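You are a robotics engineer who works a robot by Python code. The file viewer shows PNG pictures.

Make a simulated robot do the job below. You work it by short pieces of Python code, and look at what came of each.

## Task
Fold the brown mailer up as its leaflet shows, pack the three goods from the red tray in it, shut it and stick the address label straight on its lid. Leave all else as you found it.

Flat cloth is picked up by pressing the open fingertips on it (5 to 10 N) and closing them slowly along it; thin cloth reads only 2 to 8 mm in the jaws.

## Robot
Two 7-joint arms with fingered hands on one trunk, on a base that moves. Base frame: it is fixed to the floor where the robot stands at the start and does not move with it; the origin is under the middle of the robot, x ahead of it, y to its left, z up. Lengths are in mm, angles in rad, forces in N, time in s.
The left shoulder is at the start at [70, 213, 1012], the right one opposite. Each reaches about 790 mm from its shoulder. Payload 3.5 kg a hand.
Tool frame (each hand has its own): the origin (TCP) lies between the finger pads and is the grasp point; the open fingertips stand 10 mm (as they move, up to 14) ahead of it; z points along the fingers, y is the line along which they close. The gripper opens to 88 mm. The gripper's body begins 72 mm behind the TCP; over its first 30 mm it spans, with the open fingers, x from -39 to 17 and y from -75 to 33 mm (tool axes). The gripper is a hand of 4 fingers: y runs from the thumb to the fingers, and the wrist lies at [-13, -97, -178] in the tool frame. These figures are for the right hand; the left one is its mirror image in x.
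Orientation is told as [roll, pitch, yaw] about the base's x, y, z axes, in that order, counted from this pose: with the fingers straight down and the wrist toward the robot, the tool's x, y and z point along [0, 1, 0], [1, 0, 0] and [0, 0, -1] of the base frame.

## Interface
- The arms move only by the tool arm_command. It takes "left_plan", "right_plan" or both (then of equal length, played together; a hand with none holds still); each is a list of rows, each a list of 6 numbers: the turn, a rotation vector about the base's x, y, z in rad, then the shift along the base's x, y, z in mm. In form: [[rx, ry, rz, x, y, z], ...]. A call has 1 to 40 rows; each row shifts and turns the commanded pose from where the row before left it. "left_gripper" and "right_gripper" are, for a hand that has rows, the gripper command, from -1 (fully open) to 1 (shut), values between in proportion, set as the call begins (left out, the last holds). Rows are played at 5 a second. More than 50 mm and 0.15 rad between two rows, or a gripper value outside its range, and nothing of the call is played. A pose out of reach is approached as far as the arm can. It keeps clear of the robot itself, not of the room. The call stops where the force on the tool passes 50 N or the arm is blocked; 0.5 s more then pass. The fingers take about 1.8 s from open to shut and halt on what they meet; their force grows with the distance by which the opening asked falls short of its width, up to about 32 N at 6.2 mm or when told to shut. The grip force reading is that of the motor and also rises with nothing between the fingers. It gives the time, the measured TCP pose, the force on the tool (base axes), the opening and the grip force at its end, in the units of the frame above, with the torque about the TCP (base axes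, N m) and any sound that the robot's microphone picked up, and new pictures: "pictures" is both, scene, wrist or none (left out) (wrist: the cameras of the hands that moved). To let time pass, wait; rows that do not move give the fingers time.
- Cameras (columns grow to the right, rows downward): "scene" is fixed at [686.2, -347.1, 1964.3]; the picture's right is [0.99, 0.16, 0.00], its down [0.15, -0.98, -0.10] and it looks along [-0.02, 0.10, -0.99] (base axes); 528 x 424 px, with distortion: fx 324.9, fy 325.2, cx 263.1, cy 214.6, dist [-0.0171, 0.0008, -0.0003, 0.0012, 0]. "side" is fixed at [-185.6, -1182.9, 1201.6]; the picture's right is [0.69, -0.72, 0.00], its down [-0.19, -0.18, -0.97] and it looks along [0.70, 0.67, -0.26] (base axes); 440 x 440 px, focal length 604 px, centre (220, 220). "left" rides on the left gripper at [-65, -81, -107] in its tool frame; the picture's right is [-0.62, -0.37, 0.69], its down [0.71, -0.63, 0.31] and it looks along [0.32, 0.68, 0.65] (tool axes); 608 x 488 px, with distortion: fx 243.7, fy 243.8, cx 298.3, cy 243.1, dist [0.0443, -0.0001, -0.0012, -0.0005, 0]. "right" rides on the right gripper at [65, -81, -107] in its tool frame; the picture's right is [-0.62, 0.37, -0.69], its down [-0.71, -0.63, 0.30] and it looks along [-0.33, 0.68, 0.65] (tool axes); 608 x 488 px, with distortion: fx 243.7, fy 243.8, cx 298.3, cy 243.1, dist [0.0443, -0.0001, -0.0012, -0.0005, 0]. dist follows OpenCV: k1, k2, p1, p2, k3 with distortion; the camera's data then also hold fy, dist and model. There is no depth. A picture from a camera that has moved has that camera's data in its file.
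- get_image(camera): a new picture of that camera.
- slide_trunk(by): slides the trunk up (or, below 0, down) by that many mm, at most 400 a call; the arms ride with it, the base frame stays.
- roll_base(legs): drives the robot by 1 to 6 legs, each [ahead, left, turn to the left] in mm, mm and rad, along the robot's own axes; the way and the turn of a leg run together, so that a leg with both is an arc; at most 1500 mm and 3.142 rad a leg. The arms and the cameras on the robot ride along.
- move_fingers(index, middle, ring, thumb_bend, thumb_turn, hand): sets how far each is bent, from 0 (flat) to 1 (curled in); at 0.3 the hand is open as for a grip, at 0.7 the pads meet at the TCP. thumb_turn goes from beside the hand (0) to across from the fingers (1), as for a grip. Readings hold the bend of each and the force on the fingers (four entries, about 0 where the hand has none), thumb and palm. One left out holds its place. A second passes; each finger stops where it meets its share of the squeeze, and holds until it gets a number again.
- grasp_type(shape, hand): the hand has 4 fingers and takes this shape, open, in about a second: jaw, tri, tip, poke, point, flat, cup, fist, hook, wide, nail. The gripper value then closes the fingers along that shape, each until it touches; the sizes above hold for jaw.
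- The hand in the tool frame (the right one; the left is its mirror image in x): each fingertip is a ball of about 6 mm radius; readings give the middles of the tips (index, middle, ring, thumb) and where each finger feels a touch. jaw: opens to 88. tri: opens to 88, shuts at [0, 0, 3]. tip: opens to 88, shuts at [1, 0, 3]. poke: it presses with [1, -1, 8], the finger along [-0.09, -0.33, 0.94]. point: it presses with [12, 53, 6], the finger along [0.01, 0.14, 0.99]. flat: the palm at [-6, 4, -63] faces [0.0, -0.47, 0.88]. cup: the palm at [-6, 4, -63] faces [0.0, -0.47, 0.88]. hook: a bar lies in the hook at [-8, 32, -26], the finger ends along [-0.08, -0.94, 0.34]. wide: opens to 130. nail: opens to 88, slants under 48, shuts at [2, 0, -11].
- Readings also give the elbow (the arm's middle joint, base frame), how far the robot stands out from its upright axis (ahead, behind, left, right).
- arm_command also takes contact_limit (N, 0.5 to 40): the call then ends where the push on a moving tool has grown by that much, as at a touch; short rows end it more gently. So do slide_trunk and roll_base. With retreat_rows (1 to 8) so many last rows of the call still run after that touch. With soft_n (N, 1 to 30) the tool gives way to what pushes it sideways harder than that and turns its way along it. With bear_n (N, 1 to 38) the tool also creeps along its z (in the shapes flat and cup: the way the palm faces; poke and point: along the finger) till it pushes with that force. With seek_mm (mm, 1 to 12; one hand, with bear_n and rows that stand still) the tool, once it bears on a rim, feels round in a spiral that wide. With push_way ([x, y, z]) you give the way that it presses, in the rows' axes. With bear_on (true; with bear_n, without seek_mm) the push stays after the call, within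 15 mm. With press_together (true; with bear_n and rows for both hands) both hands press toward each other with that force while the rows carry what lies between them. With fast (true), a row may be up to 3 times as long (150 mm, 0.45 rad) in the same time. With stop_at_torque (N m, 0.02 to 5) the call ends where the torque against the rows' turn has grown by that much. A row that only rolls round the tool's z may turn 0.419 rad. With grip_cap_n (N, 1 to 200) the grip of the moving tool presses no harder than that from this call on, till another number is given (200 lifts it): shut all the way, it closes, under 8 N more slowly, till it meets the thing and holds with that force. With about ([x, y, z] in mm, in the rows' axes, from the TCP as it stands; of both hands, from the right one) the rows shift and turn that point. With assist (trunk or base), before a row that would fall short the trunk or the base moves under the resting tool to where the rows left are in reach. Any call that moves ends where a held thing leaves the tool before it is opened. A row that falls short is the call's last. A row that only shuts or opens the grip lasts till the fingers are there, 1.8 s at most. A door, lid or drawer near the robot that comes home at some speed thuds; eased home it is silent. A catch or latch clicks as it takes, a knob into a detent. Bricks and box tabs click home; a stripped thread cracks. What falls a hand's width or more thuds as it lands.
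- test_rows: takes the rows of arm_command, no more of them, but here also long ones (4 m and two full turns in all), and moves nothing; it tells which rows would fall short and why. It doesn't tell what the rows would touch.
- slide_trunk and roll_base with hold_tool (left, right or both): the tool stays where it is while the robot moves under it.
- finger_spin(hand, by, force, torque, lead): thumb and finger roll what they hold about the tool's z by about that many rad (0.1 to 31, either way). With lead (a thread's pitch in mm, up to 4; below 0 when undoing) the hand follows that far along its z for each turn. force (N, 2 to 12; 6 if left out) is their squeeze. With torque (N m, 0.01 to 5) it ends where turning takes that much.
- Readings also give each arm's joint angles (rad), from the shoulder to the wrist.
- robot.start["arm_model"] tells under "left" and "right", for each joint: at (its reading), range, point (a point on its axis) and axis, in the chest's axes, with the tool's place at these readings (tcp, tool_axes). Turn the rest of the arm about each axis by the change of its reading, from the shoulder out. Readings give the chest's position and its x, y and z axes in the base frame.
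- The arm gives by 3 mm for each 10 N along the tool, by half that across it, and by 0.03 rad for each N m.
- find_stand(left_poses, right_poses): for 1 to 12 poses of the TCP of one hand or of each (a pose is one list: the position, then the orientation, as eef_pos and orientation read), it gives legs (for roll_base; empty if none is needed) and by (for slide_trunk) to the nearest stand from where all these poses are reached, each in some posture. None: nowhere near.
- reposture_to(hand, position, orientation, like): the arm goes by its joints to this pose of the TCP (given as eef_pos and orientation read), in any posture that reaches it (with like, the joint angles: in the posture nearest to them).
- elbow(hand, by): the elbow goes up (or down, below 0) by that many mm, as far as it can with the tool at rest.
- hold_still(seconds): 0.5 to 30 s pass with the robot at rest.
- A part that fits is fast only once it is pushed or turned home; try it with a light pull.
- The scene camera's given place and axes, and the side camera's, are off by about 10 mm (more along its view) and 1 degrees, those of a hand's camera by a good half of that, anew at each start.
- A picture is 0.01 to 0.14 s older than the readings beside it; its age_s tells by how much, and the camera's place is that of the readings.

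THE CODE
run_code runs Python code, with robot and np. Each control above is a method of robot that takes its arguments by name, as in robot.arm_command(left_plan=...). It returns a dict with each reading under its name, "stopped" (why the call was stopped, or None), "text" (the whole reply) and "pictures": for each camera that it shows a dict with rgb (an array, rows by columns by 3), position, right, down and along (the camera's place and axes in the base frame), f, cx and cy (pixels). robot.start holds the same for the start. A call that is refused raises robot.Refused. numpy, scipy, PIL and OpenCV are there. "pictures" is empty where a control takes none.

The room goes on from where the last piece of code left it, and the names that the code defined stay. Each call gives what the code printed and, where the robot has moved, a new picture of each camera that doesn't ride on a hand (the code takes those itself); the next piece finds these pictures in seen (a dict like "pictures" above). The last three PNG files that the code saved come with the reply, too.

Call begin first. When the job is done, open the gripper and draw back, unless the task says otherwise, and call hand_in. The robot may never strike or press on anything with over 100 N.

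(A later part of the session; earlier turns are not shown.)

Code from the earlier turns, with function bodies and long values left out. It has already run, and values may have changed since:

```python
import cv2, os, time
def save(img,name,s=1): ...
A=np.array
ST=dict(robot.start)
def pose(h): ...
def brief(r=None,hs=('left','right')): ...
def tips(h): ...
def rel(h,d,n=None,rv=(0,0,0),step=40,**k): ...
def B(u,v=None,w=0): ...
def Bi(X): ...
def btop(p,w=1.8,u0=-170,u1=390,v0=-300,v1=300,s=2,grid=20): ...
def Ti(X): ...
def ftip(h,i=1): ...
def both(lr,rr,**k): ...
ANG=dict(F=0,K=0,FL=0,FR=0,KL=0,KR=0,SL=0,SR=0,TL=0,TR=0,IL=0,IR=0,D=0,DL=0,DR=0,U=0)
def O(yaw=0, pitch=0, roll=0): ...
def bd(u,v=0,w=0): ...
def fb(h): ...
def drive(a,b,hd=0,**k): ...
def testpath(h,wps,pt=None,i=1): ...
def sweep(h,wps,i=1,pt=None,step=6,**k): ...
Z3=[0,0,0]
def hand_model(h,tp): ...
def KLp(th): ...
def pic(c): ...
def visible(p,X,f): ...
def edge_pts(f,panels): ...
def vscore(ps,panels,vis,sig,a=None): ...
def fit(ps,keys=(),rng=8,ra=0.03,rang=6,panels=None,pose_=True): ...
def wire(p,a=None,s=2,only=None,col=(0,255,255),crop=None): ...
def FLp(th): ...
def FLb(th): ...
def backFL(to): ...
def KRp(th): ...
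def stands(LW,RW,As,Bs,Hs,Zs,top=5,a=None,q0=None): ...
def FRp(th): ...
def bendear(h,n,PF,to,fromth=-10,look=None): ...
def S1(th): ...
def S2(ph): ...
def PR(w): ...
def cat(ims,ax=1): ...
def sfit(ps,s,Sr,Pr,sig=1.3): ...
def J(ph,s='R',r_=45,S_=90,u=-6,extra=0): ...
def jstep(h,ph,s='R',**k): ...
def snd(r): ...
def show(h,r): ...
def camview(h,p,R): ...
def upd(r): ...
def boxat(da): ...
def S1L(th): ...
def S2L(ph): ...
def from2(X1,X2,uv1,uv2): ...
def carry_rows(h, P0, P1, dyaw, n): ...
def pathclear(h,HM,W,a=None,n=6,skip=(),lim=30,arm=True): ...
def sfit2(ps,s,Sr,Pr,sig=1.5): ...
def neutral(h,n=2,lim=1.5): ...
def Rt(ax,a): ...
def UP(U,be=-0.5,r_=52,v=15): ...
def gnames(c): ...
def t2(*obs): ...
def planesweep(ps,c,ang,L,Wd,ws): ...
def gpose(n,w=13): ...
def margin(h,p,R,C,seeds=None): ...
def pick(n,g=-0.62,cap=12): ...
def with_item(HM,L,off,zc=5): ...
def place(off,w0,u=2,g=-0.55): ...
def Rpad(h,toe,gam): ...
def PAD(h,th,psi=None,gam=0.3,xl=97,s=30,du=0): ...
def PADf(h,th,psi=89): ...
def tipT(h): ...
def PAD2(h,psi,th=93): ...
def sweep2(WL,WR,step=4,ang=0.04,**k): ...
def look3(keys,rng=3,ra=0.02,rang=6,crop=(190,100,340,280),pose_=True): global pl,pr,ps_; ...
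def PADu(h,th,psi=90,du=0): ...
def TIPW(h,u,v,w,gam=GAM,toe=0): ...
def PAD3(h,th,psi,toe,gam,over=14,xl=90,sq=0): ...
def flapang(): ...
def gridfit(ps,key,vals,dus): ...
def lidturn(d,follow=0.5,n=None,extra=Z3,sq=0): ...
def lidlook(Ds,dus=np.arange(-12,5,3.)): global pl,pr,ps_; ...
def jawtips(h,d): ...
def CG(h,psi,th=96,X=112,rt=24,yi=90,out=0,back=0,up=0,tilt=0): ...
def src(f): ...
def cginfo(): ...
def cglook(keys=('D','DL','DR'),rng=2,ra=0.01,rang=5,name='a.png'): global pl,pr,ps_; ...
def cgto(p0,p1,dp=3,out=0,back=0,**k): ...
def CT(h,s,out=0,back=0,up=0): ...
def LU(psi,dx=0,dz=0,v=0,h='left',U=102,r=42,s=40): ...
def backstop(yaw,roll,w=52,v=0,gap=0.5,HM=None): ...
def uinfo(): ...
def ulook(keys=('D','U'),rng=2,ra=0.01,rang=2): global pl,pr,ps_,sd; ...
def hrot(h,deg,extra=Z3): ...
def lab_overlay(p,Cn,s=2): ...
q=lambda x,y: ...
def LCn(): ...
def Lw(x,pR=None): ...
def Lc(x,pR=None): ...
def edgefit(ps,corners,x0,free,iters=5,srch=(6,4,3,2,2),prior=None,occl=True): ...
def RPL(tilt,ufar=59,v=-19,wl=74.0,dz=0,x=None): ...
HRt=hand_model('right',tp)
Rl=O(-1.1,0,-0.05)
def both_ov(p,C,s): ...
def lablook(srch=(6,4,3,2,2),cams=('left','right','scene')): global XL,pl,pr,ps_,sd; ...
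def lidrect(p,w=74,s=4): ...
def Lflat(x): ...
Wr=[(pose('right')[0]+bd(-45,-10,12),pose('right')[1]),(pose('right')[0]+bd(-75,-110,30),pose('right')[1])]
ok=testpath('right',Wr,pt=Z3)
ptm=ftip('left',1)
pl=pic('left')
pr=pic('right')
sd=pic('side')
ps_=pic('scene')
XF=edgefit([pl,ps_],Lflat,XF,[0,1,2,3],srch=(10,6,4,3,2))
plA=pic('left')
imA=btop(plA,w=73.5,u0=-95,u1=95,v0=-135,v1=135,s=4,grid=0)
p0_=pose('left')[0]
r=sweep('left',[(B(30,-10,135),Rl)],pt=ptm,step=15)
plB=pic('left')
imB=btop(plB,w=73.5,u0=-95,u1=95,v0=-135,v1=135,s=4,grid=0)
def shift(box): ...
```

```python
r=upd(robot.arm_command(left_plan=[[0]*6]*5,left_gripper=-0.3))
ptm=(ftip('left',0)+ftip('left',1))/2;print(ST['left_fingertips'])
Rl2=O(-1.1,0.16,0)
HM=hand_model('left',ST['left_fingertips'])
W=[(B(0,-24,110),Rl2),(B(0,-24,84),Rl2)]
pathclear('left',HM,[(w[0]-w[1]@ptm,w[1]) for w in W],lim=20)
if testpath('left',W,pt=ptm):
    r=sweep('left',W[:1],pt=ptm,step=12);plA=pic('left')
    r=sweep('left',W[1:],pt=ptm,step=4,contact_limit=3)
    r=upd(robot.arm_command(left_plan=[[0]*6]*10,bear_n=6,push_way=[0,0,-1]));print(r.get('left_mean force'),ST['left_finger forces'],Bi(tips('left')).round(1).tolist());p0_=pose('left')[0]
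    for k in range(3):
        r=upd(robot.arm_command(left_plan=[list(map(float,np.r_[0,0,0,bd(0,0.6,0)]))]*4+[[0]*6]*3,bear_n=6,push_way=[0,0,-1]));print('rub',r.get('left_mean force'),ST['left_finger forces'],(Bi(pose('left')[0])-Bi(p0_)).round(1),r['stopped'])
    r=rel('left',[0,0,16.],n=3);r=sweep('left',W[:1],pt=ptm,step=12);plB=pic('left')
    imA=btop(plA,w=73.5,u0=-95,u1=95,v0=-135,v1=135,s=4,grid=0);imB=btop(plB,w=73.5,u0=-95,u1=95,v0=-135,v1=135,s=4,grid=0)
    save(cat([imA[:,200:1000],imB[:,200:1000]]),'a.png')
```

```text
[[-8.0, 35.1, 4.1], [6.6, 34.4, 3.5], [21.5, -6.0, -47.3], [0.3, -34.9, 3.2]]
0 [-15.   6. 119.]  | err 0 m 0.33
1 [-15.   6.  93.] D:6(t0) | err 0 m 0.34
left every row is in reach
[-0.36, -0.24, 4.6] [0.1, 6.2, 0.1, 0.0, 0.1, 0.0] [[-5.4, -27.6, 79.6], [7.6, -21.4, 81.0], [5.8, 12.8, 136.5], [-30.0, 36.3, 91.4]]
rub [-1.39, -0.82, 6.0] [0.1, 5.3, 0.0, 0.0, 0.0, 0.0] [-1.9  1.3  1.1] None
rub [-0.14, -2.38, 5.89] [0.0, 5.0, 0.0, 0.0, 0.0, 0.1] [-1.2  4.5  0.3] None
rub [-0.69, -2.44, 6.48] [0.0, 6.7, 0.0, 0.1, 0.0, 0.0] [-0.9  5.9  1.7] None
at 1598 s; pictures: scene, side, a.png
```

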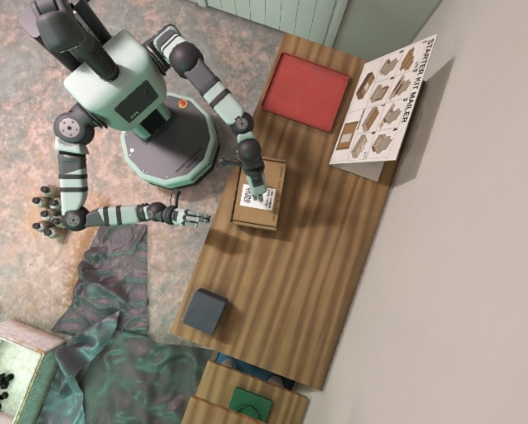

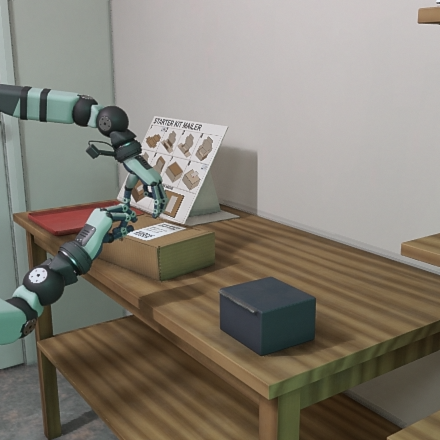

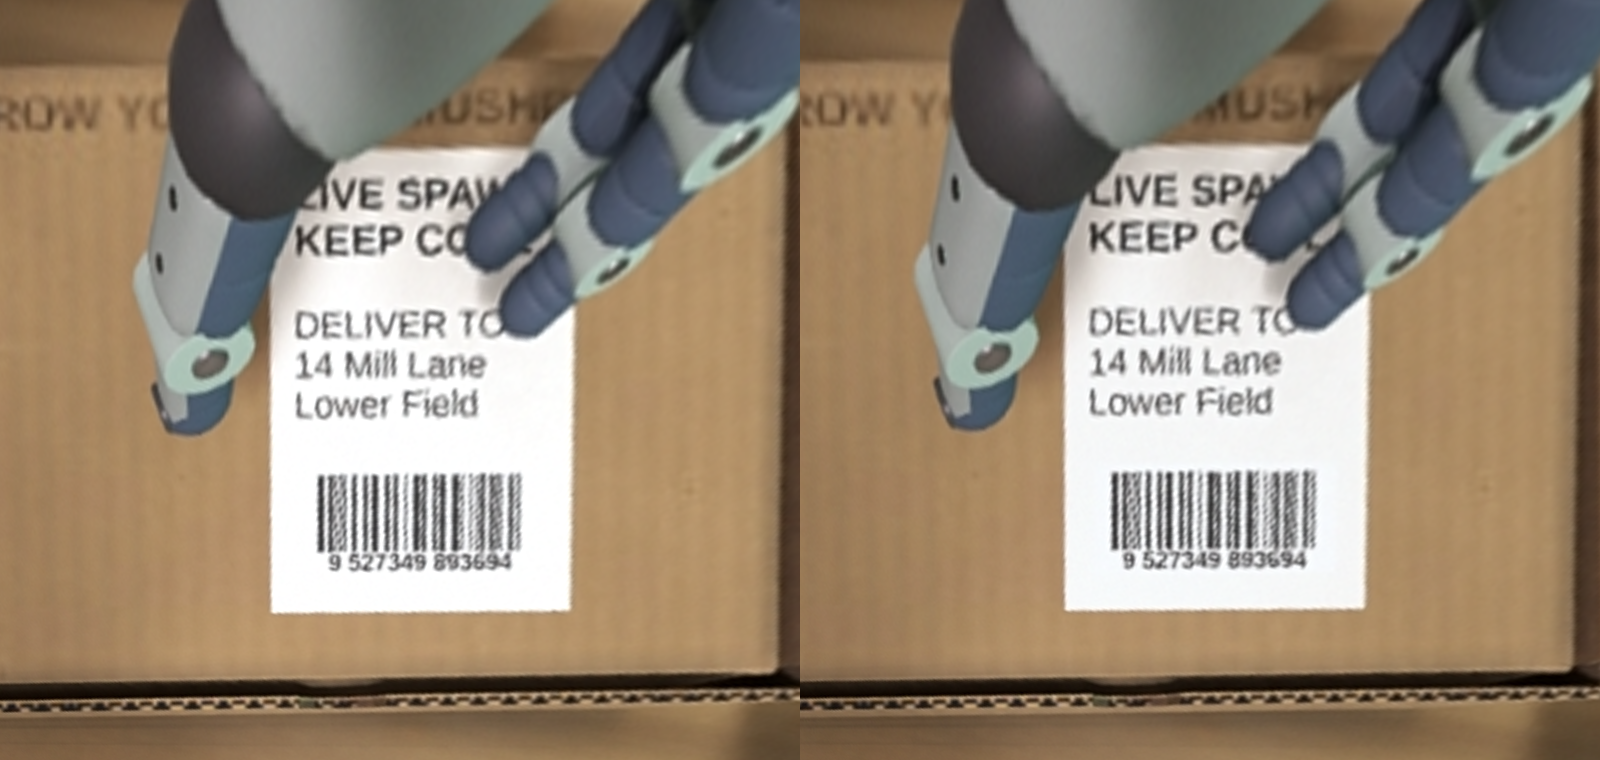

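```python
W=[(B(0,20,170),Rl),(B(-10,170,190),O(-0.9,-0.35,0))]
HM=hand_model('left',ST['left_fingertips'])
pathclear('left',HM,W,lim=50);ok=testpath('left',W,pt=Z3)
if ok: r=sweep('left',W,pt=Z3,step=20)
for h in('left','right'): r=upd(robot.grasp_type(shape='jaw',hand=h))
r=both([[0]*6]*5,[[0]*6]*5,left_gripper=-1,right_gripper=-1);brief(r)
pl=pic('left');pr=pic('right')
save(cat([pl['rgb'],pr['rgb']]),'a.png',1.3)
print({h:Ti(pose(h)[0]).round() for h in('left','right')})
```

```text
0 [ -0.  20. 170.] D:44(t0) | err 0 m 0.28
1 [-10. 170. 190.]  | err 91 m 0.0
left every row is in reach
left pos [648.6, 7.3, 946.6] ori [0.0, -0.346, -0.933] F [-0.7, -0.2, -0.6] w 82.1 gf 0.1 ff [0.0, 0.0, 0.0, 0.1, 0.1, 0.0]
right pos [502.5, -288.2, 900.1] ori [0.494, -1.419, -0.539] F [0.1, -0.8, -0.5] w 87.1 gf 0.0 ff [0.0, 0.0, 0.0, 0.1, 0.0, 0.1]
{'left': array([ 84., 138., 187.]), 'right': array([   1., -181.,  141.])}
at 1604 s; pictures: scene, side, a.png
```

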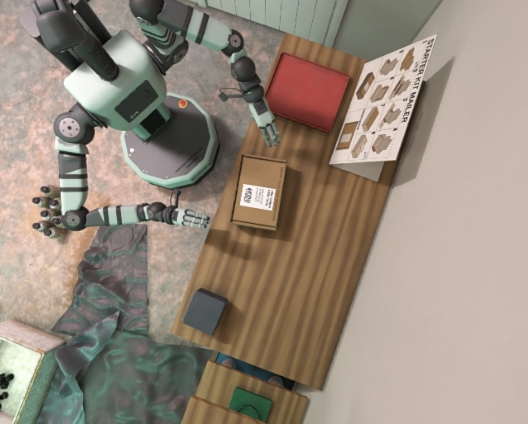

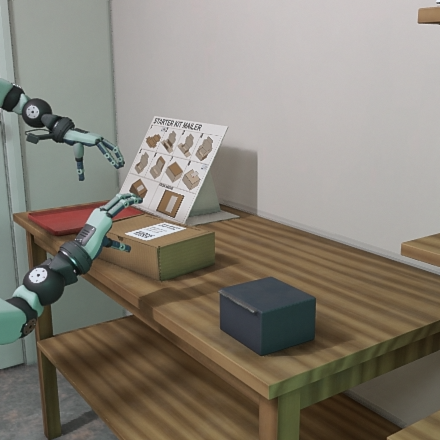

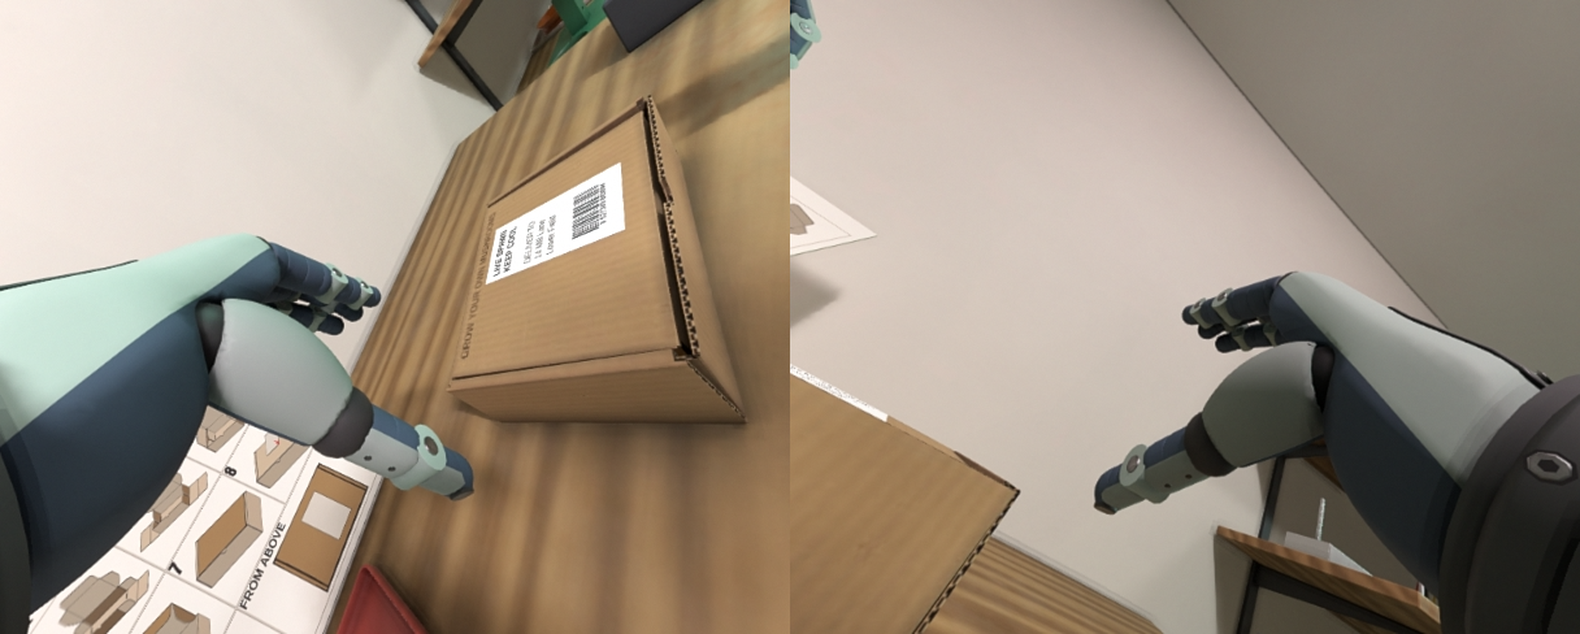

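```python
r=drive(-670,190,-0.4);r=upd(robot.hold_still(seconds=20));brief(r)
ps_=pic('scene');sd=pic('side');pl=pic('left');pr=pic('right')
fit([ps_,sd,pl],['D','F','K'],rng=2,ra=0.01,rang=1.5);print('lid angle to level',round(180-ANG['K']-ANG['D'],1))
XF=edgefit([pl,ps_],Lflat,XF,[0,1,2],srch=(6,4,3,2,2))
s0=robot.start['pictures']
save(cat([s0['scene']['rgb'],ps_['rgb']]),'a.png',1.5);save(cat([s0['side']['rgb'],sd['rgb']]),'b.png',1.7)
save(cat([cv2.resize(ps_['rgb'][140:245,215:305],None,fx=7,fy=7,interpolation=cv2.INTER_CUBIC),cv2.resize(sd['rgb'][195:300,80:225],None,fx=6.5,fy=6.5,interpolation=cv2.INTER_CUBIC)]),'c.png')
```

```text
robot (array([-667.6,  181.1]), np.float64(-0.391)) None
left pos [485.4, 89.0, 947.0] ori [0.0, -0.346, -0.872] F [0.2, -0.1, -0.1] w 82.1 gf 0.0 ff [0.0, 0.0, 0.0, 0.1, 0.0, 0.0]
right pos [357.0, -212.4, 900.4] ori [0.492, -1.42, -0.48] F [-0.2, 0.1, -0.1] w 87.1 gf 0.1 ff [0.0, 0.0, 0.1, 0.0, 0.0, 0.0]
shift [ 2.33   0.355 -0.005] pose [125.776 -27.33    0.17 ] {'D': 92.6, 'F': 91.3, 'K': 89.7} score 187.3
lid angle to level -2.3
edgefit [ -2.226 -22.397   0.011  72.718   0.02 ] n [64, 64] rms 0.4
at 1626 s; pictures: scene, side, a.png, b.png, c.png
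```

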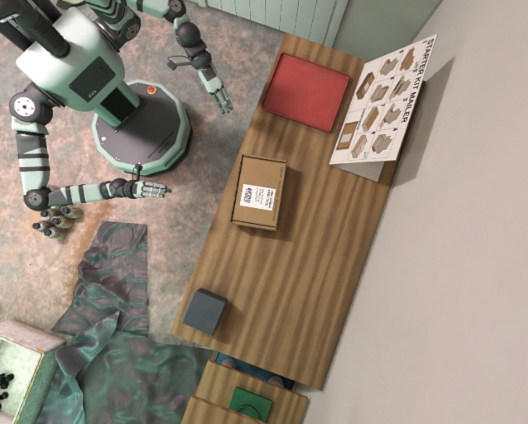

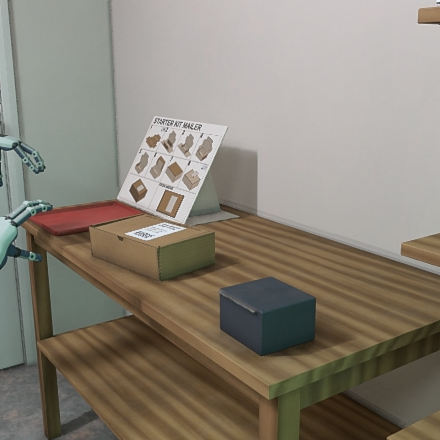

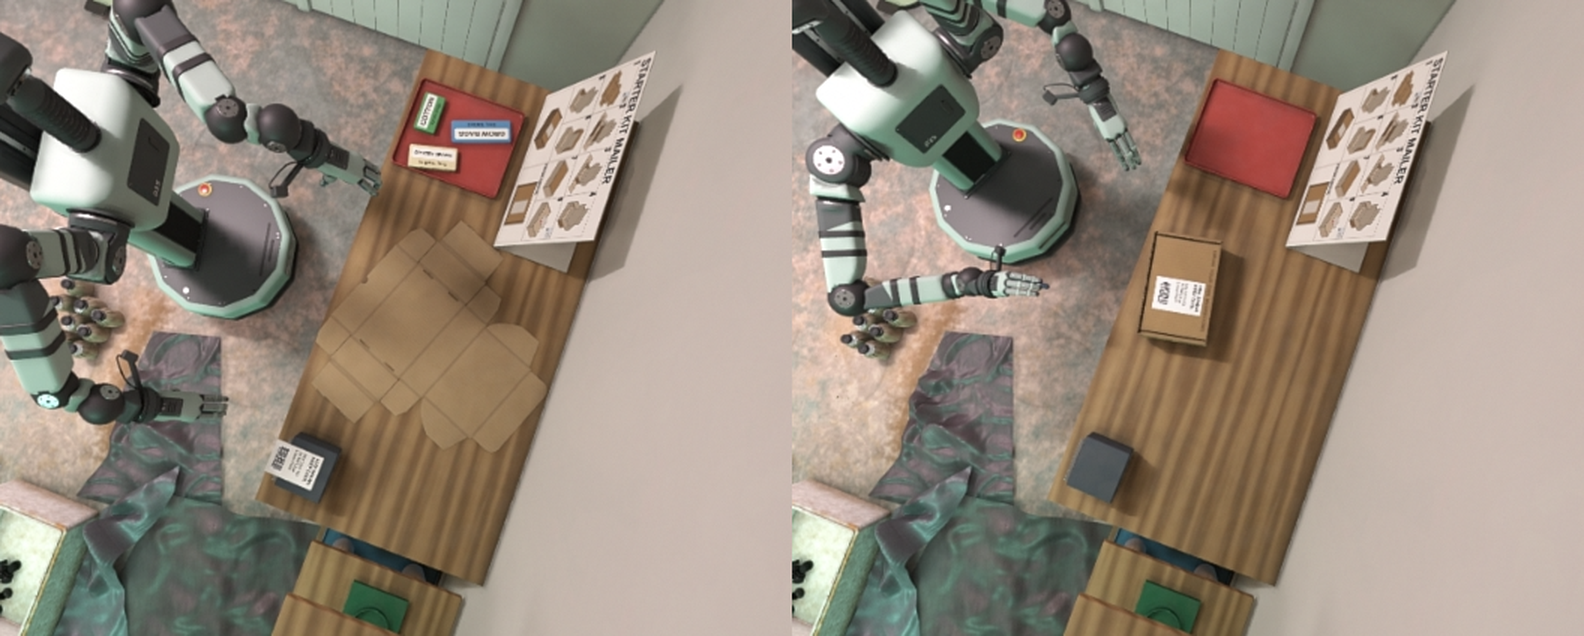

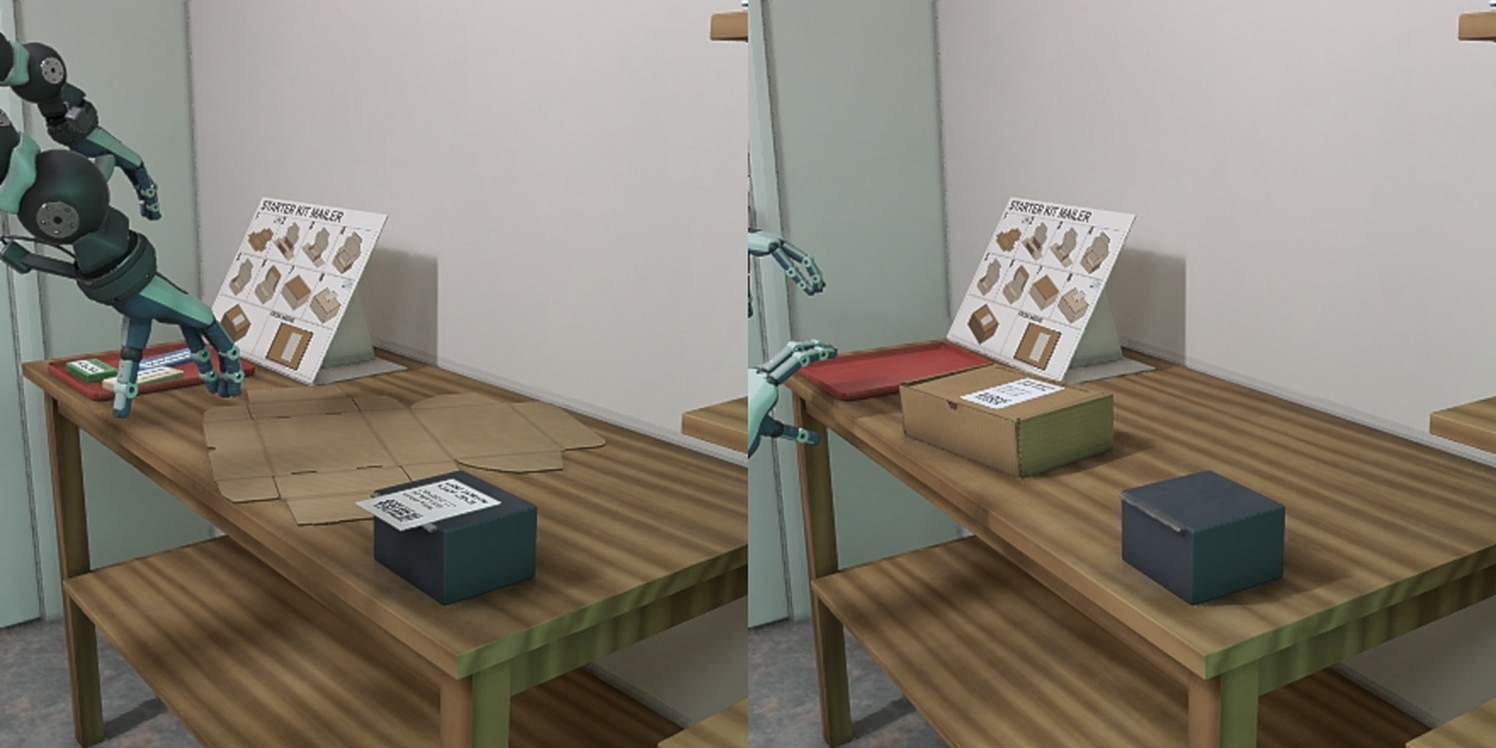

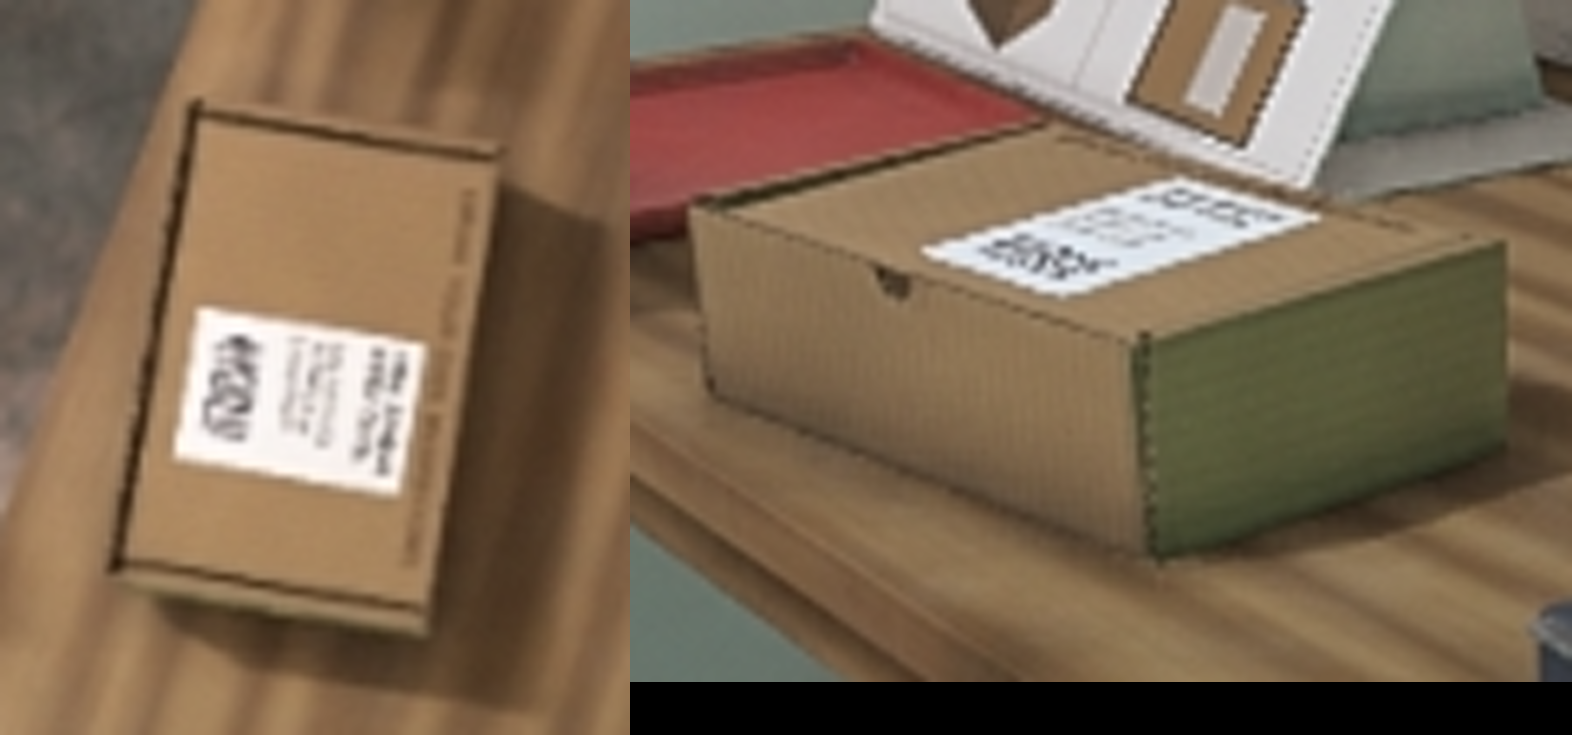

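Request:
hand_in()

```text
Handed in.
```

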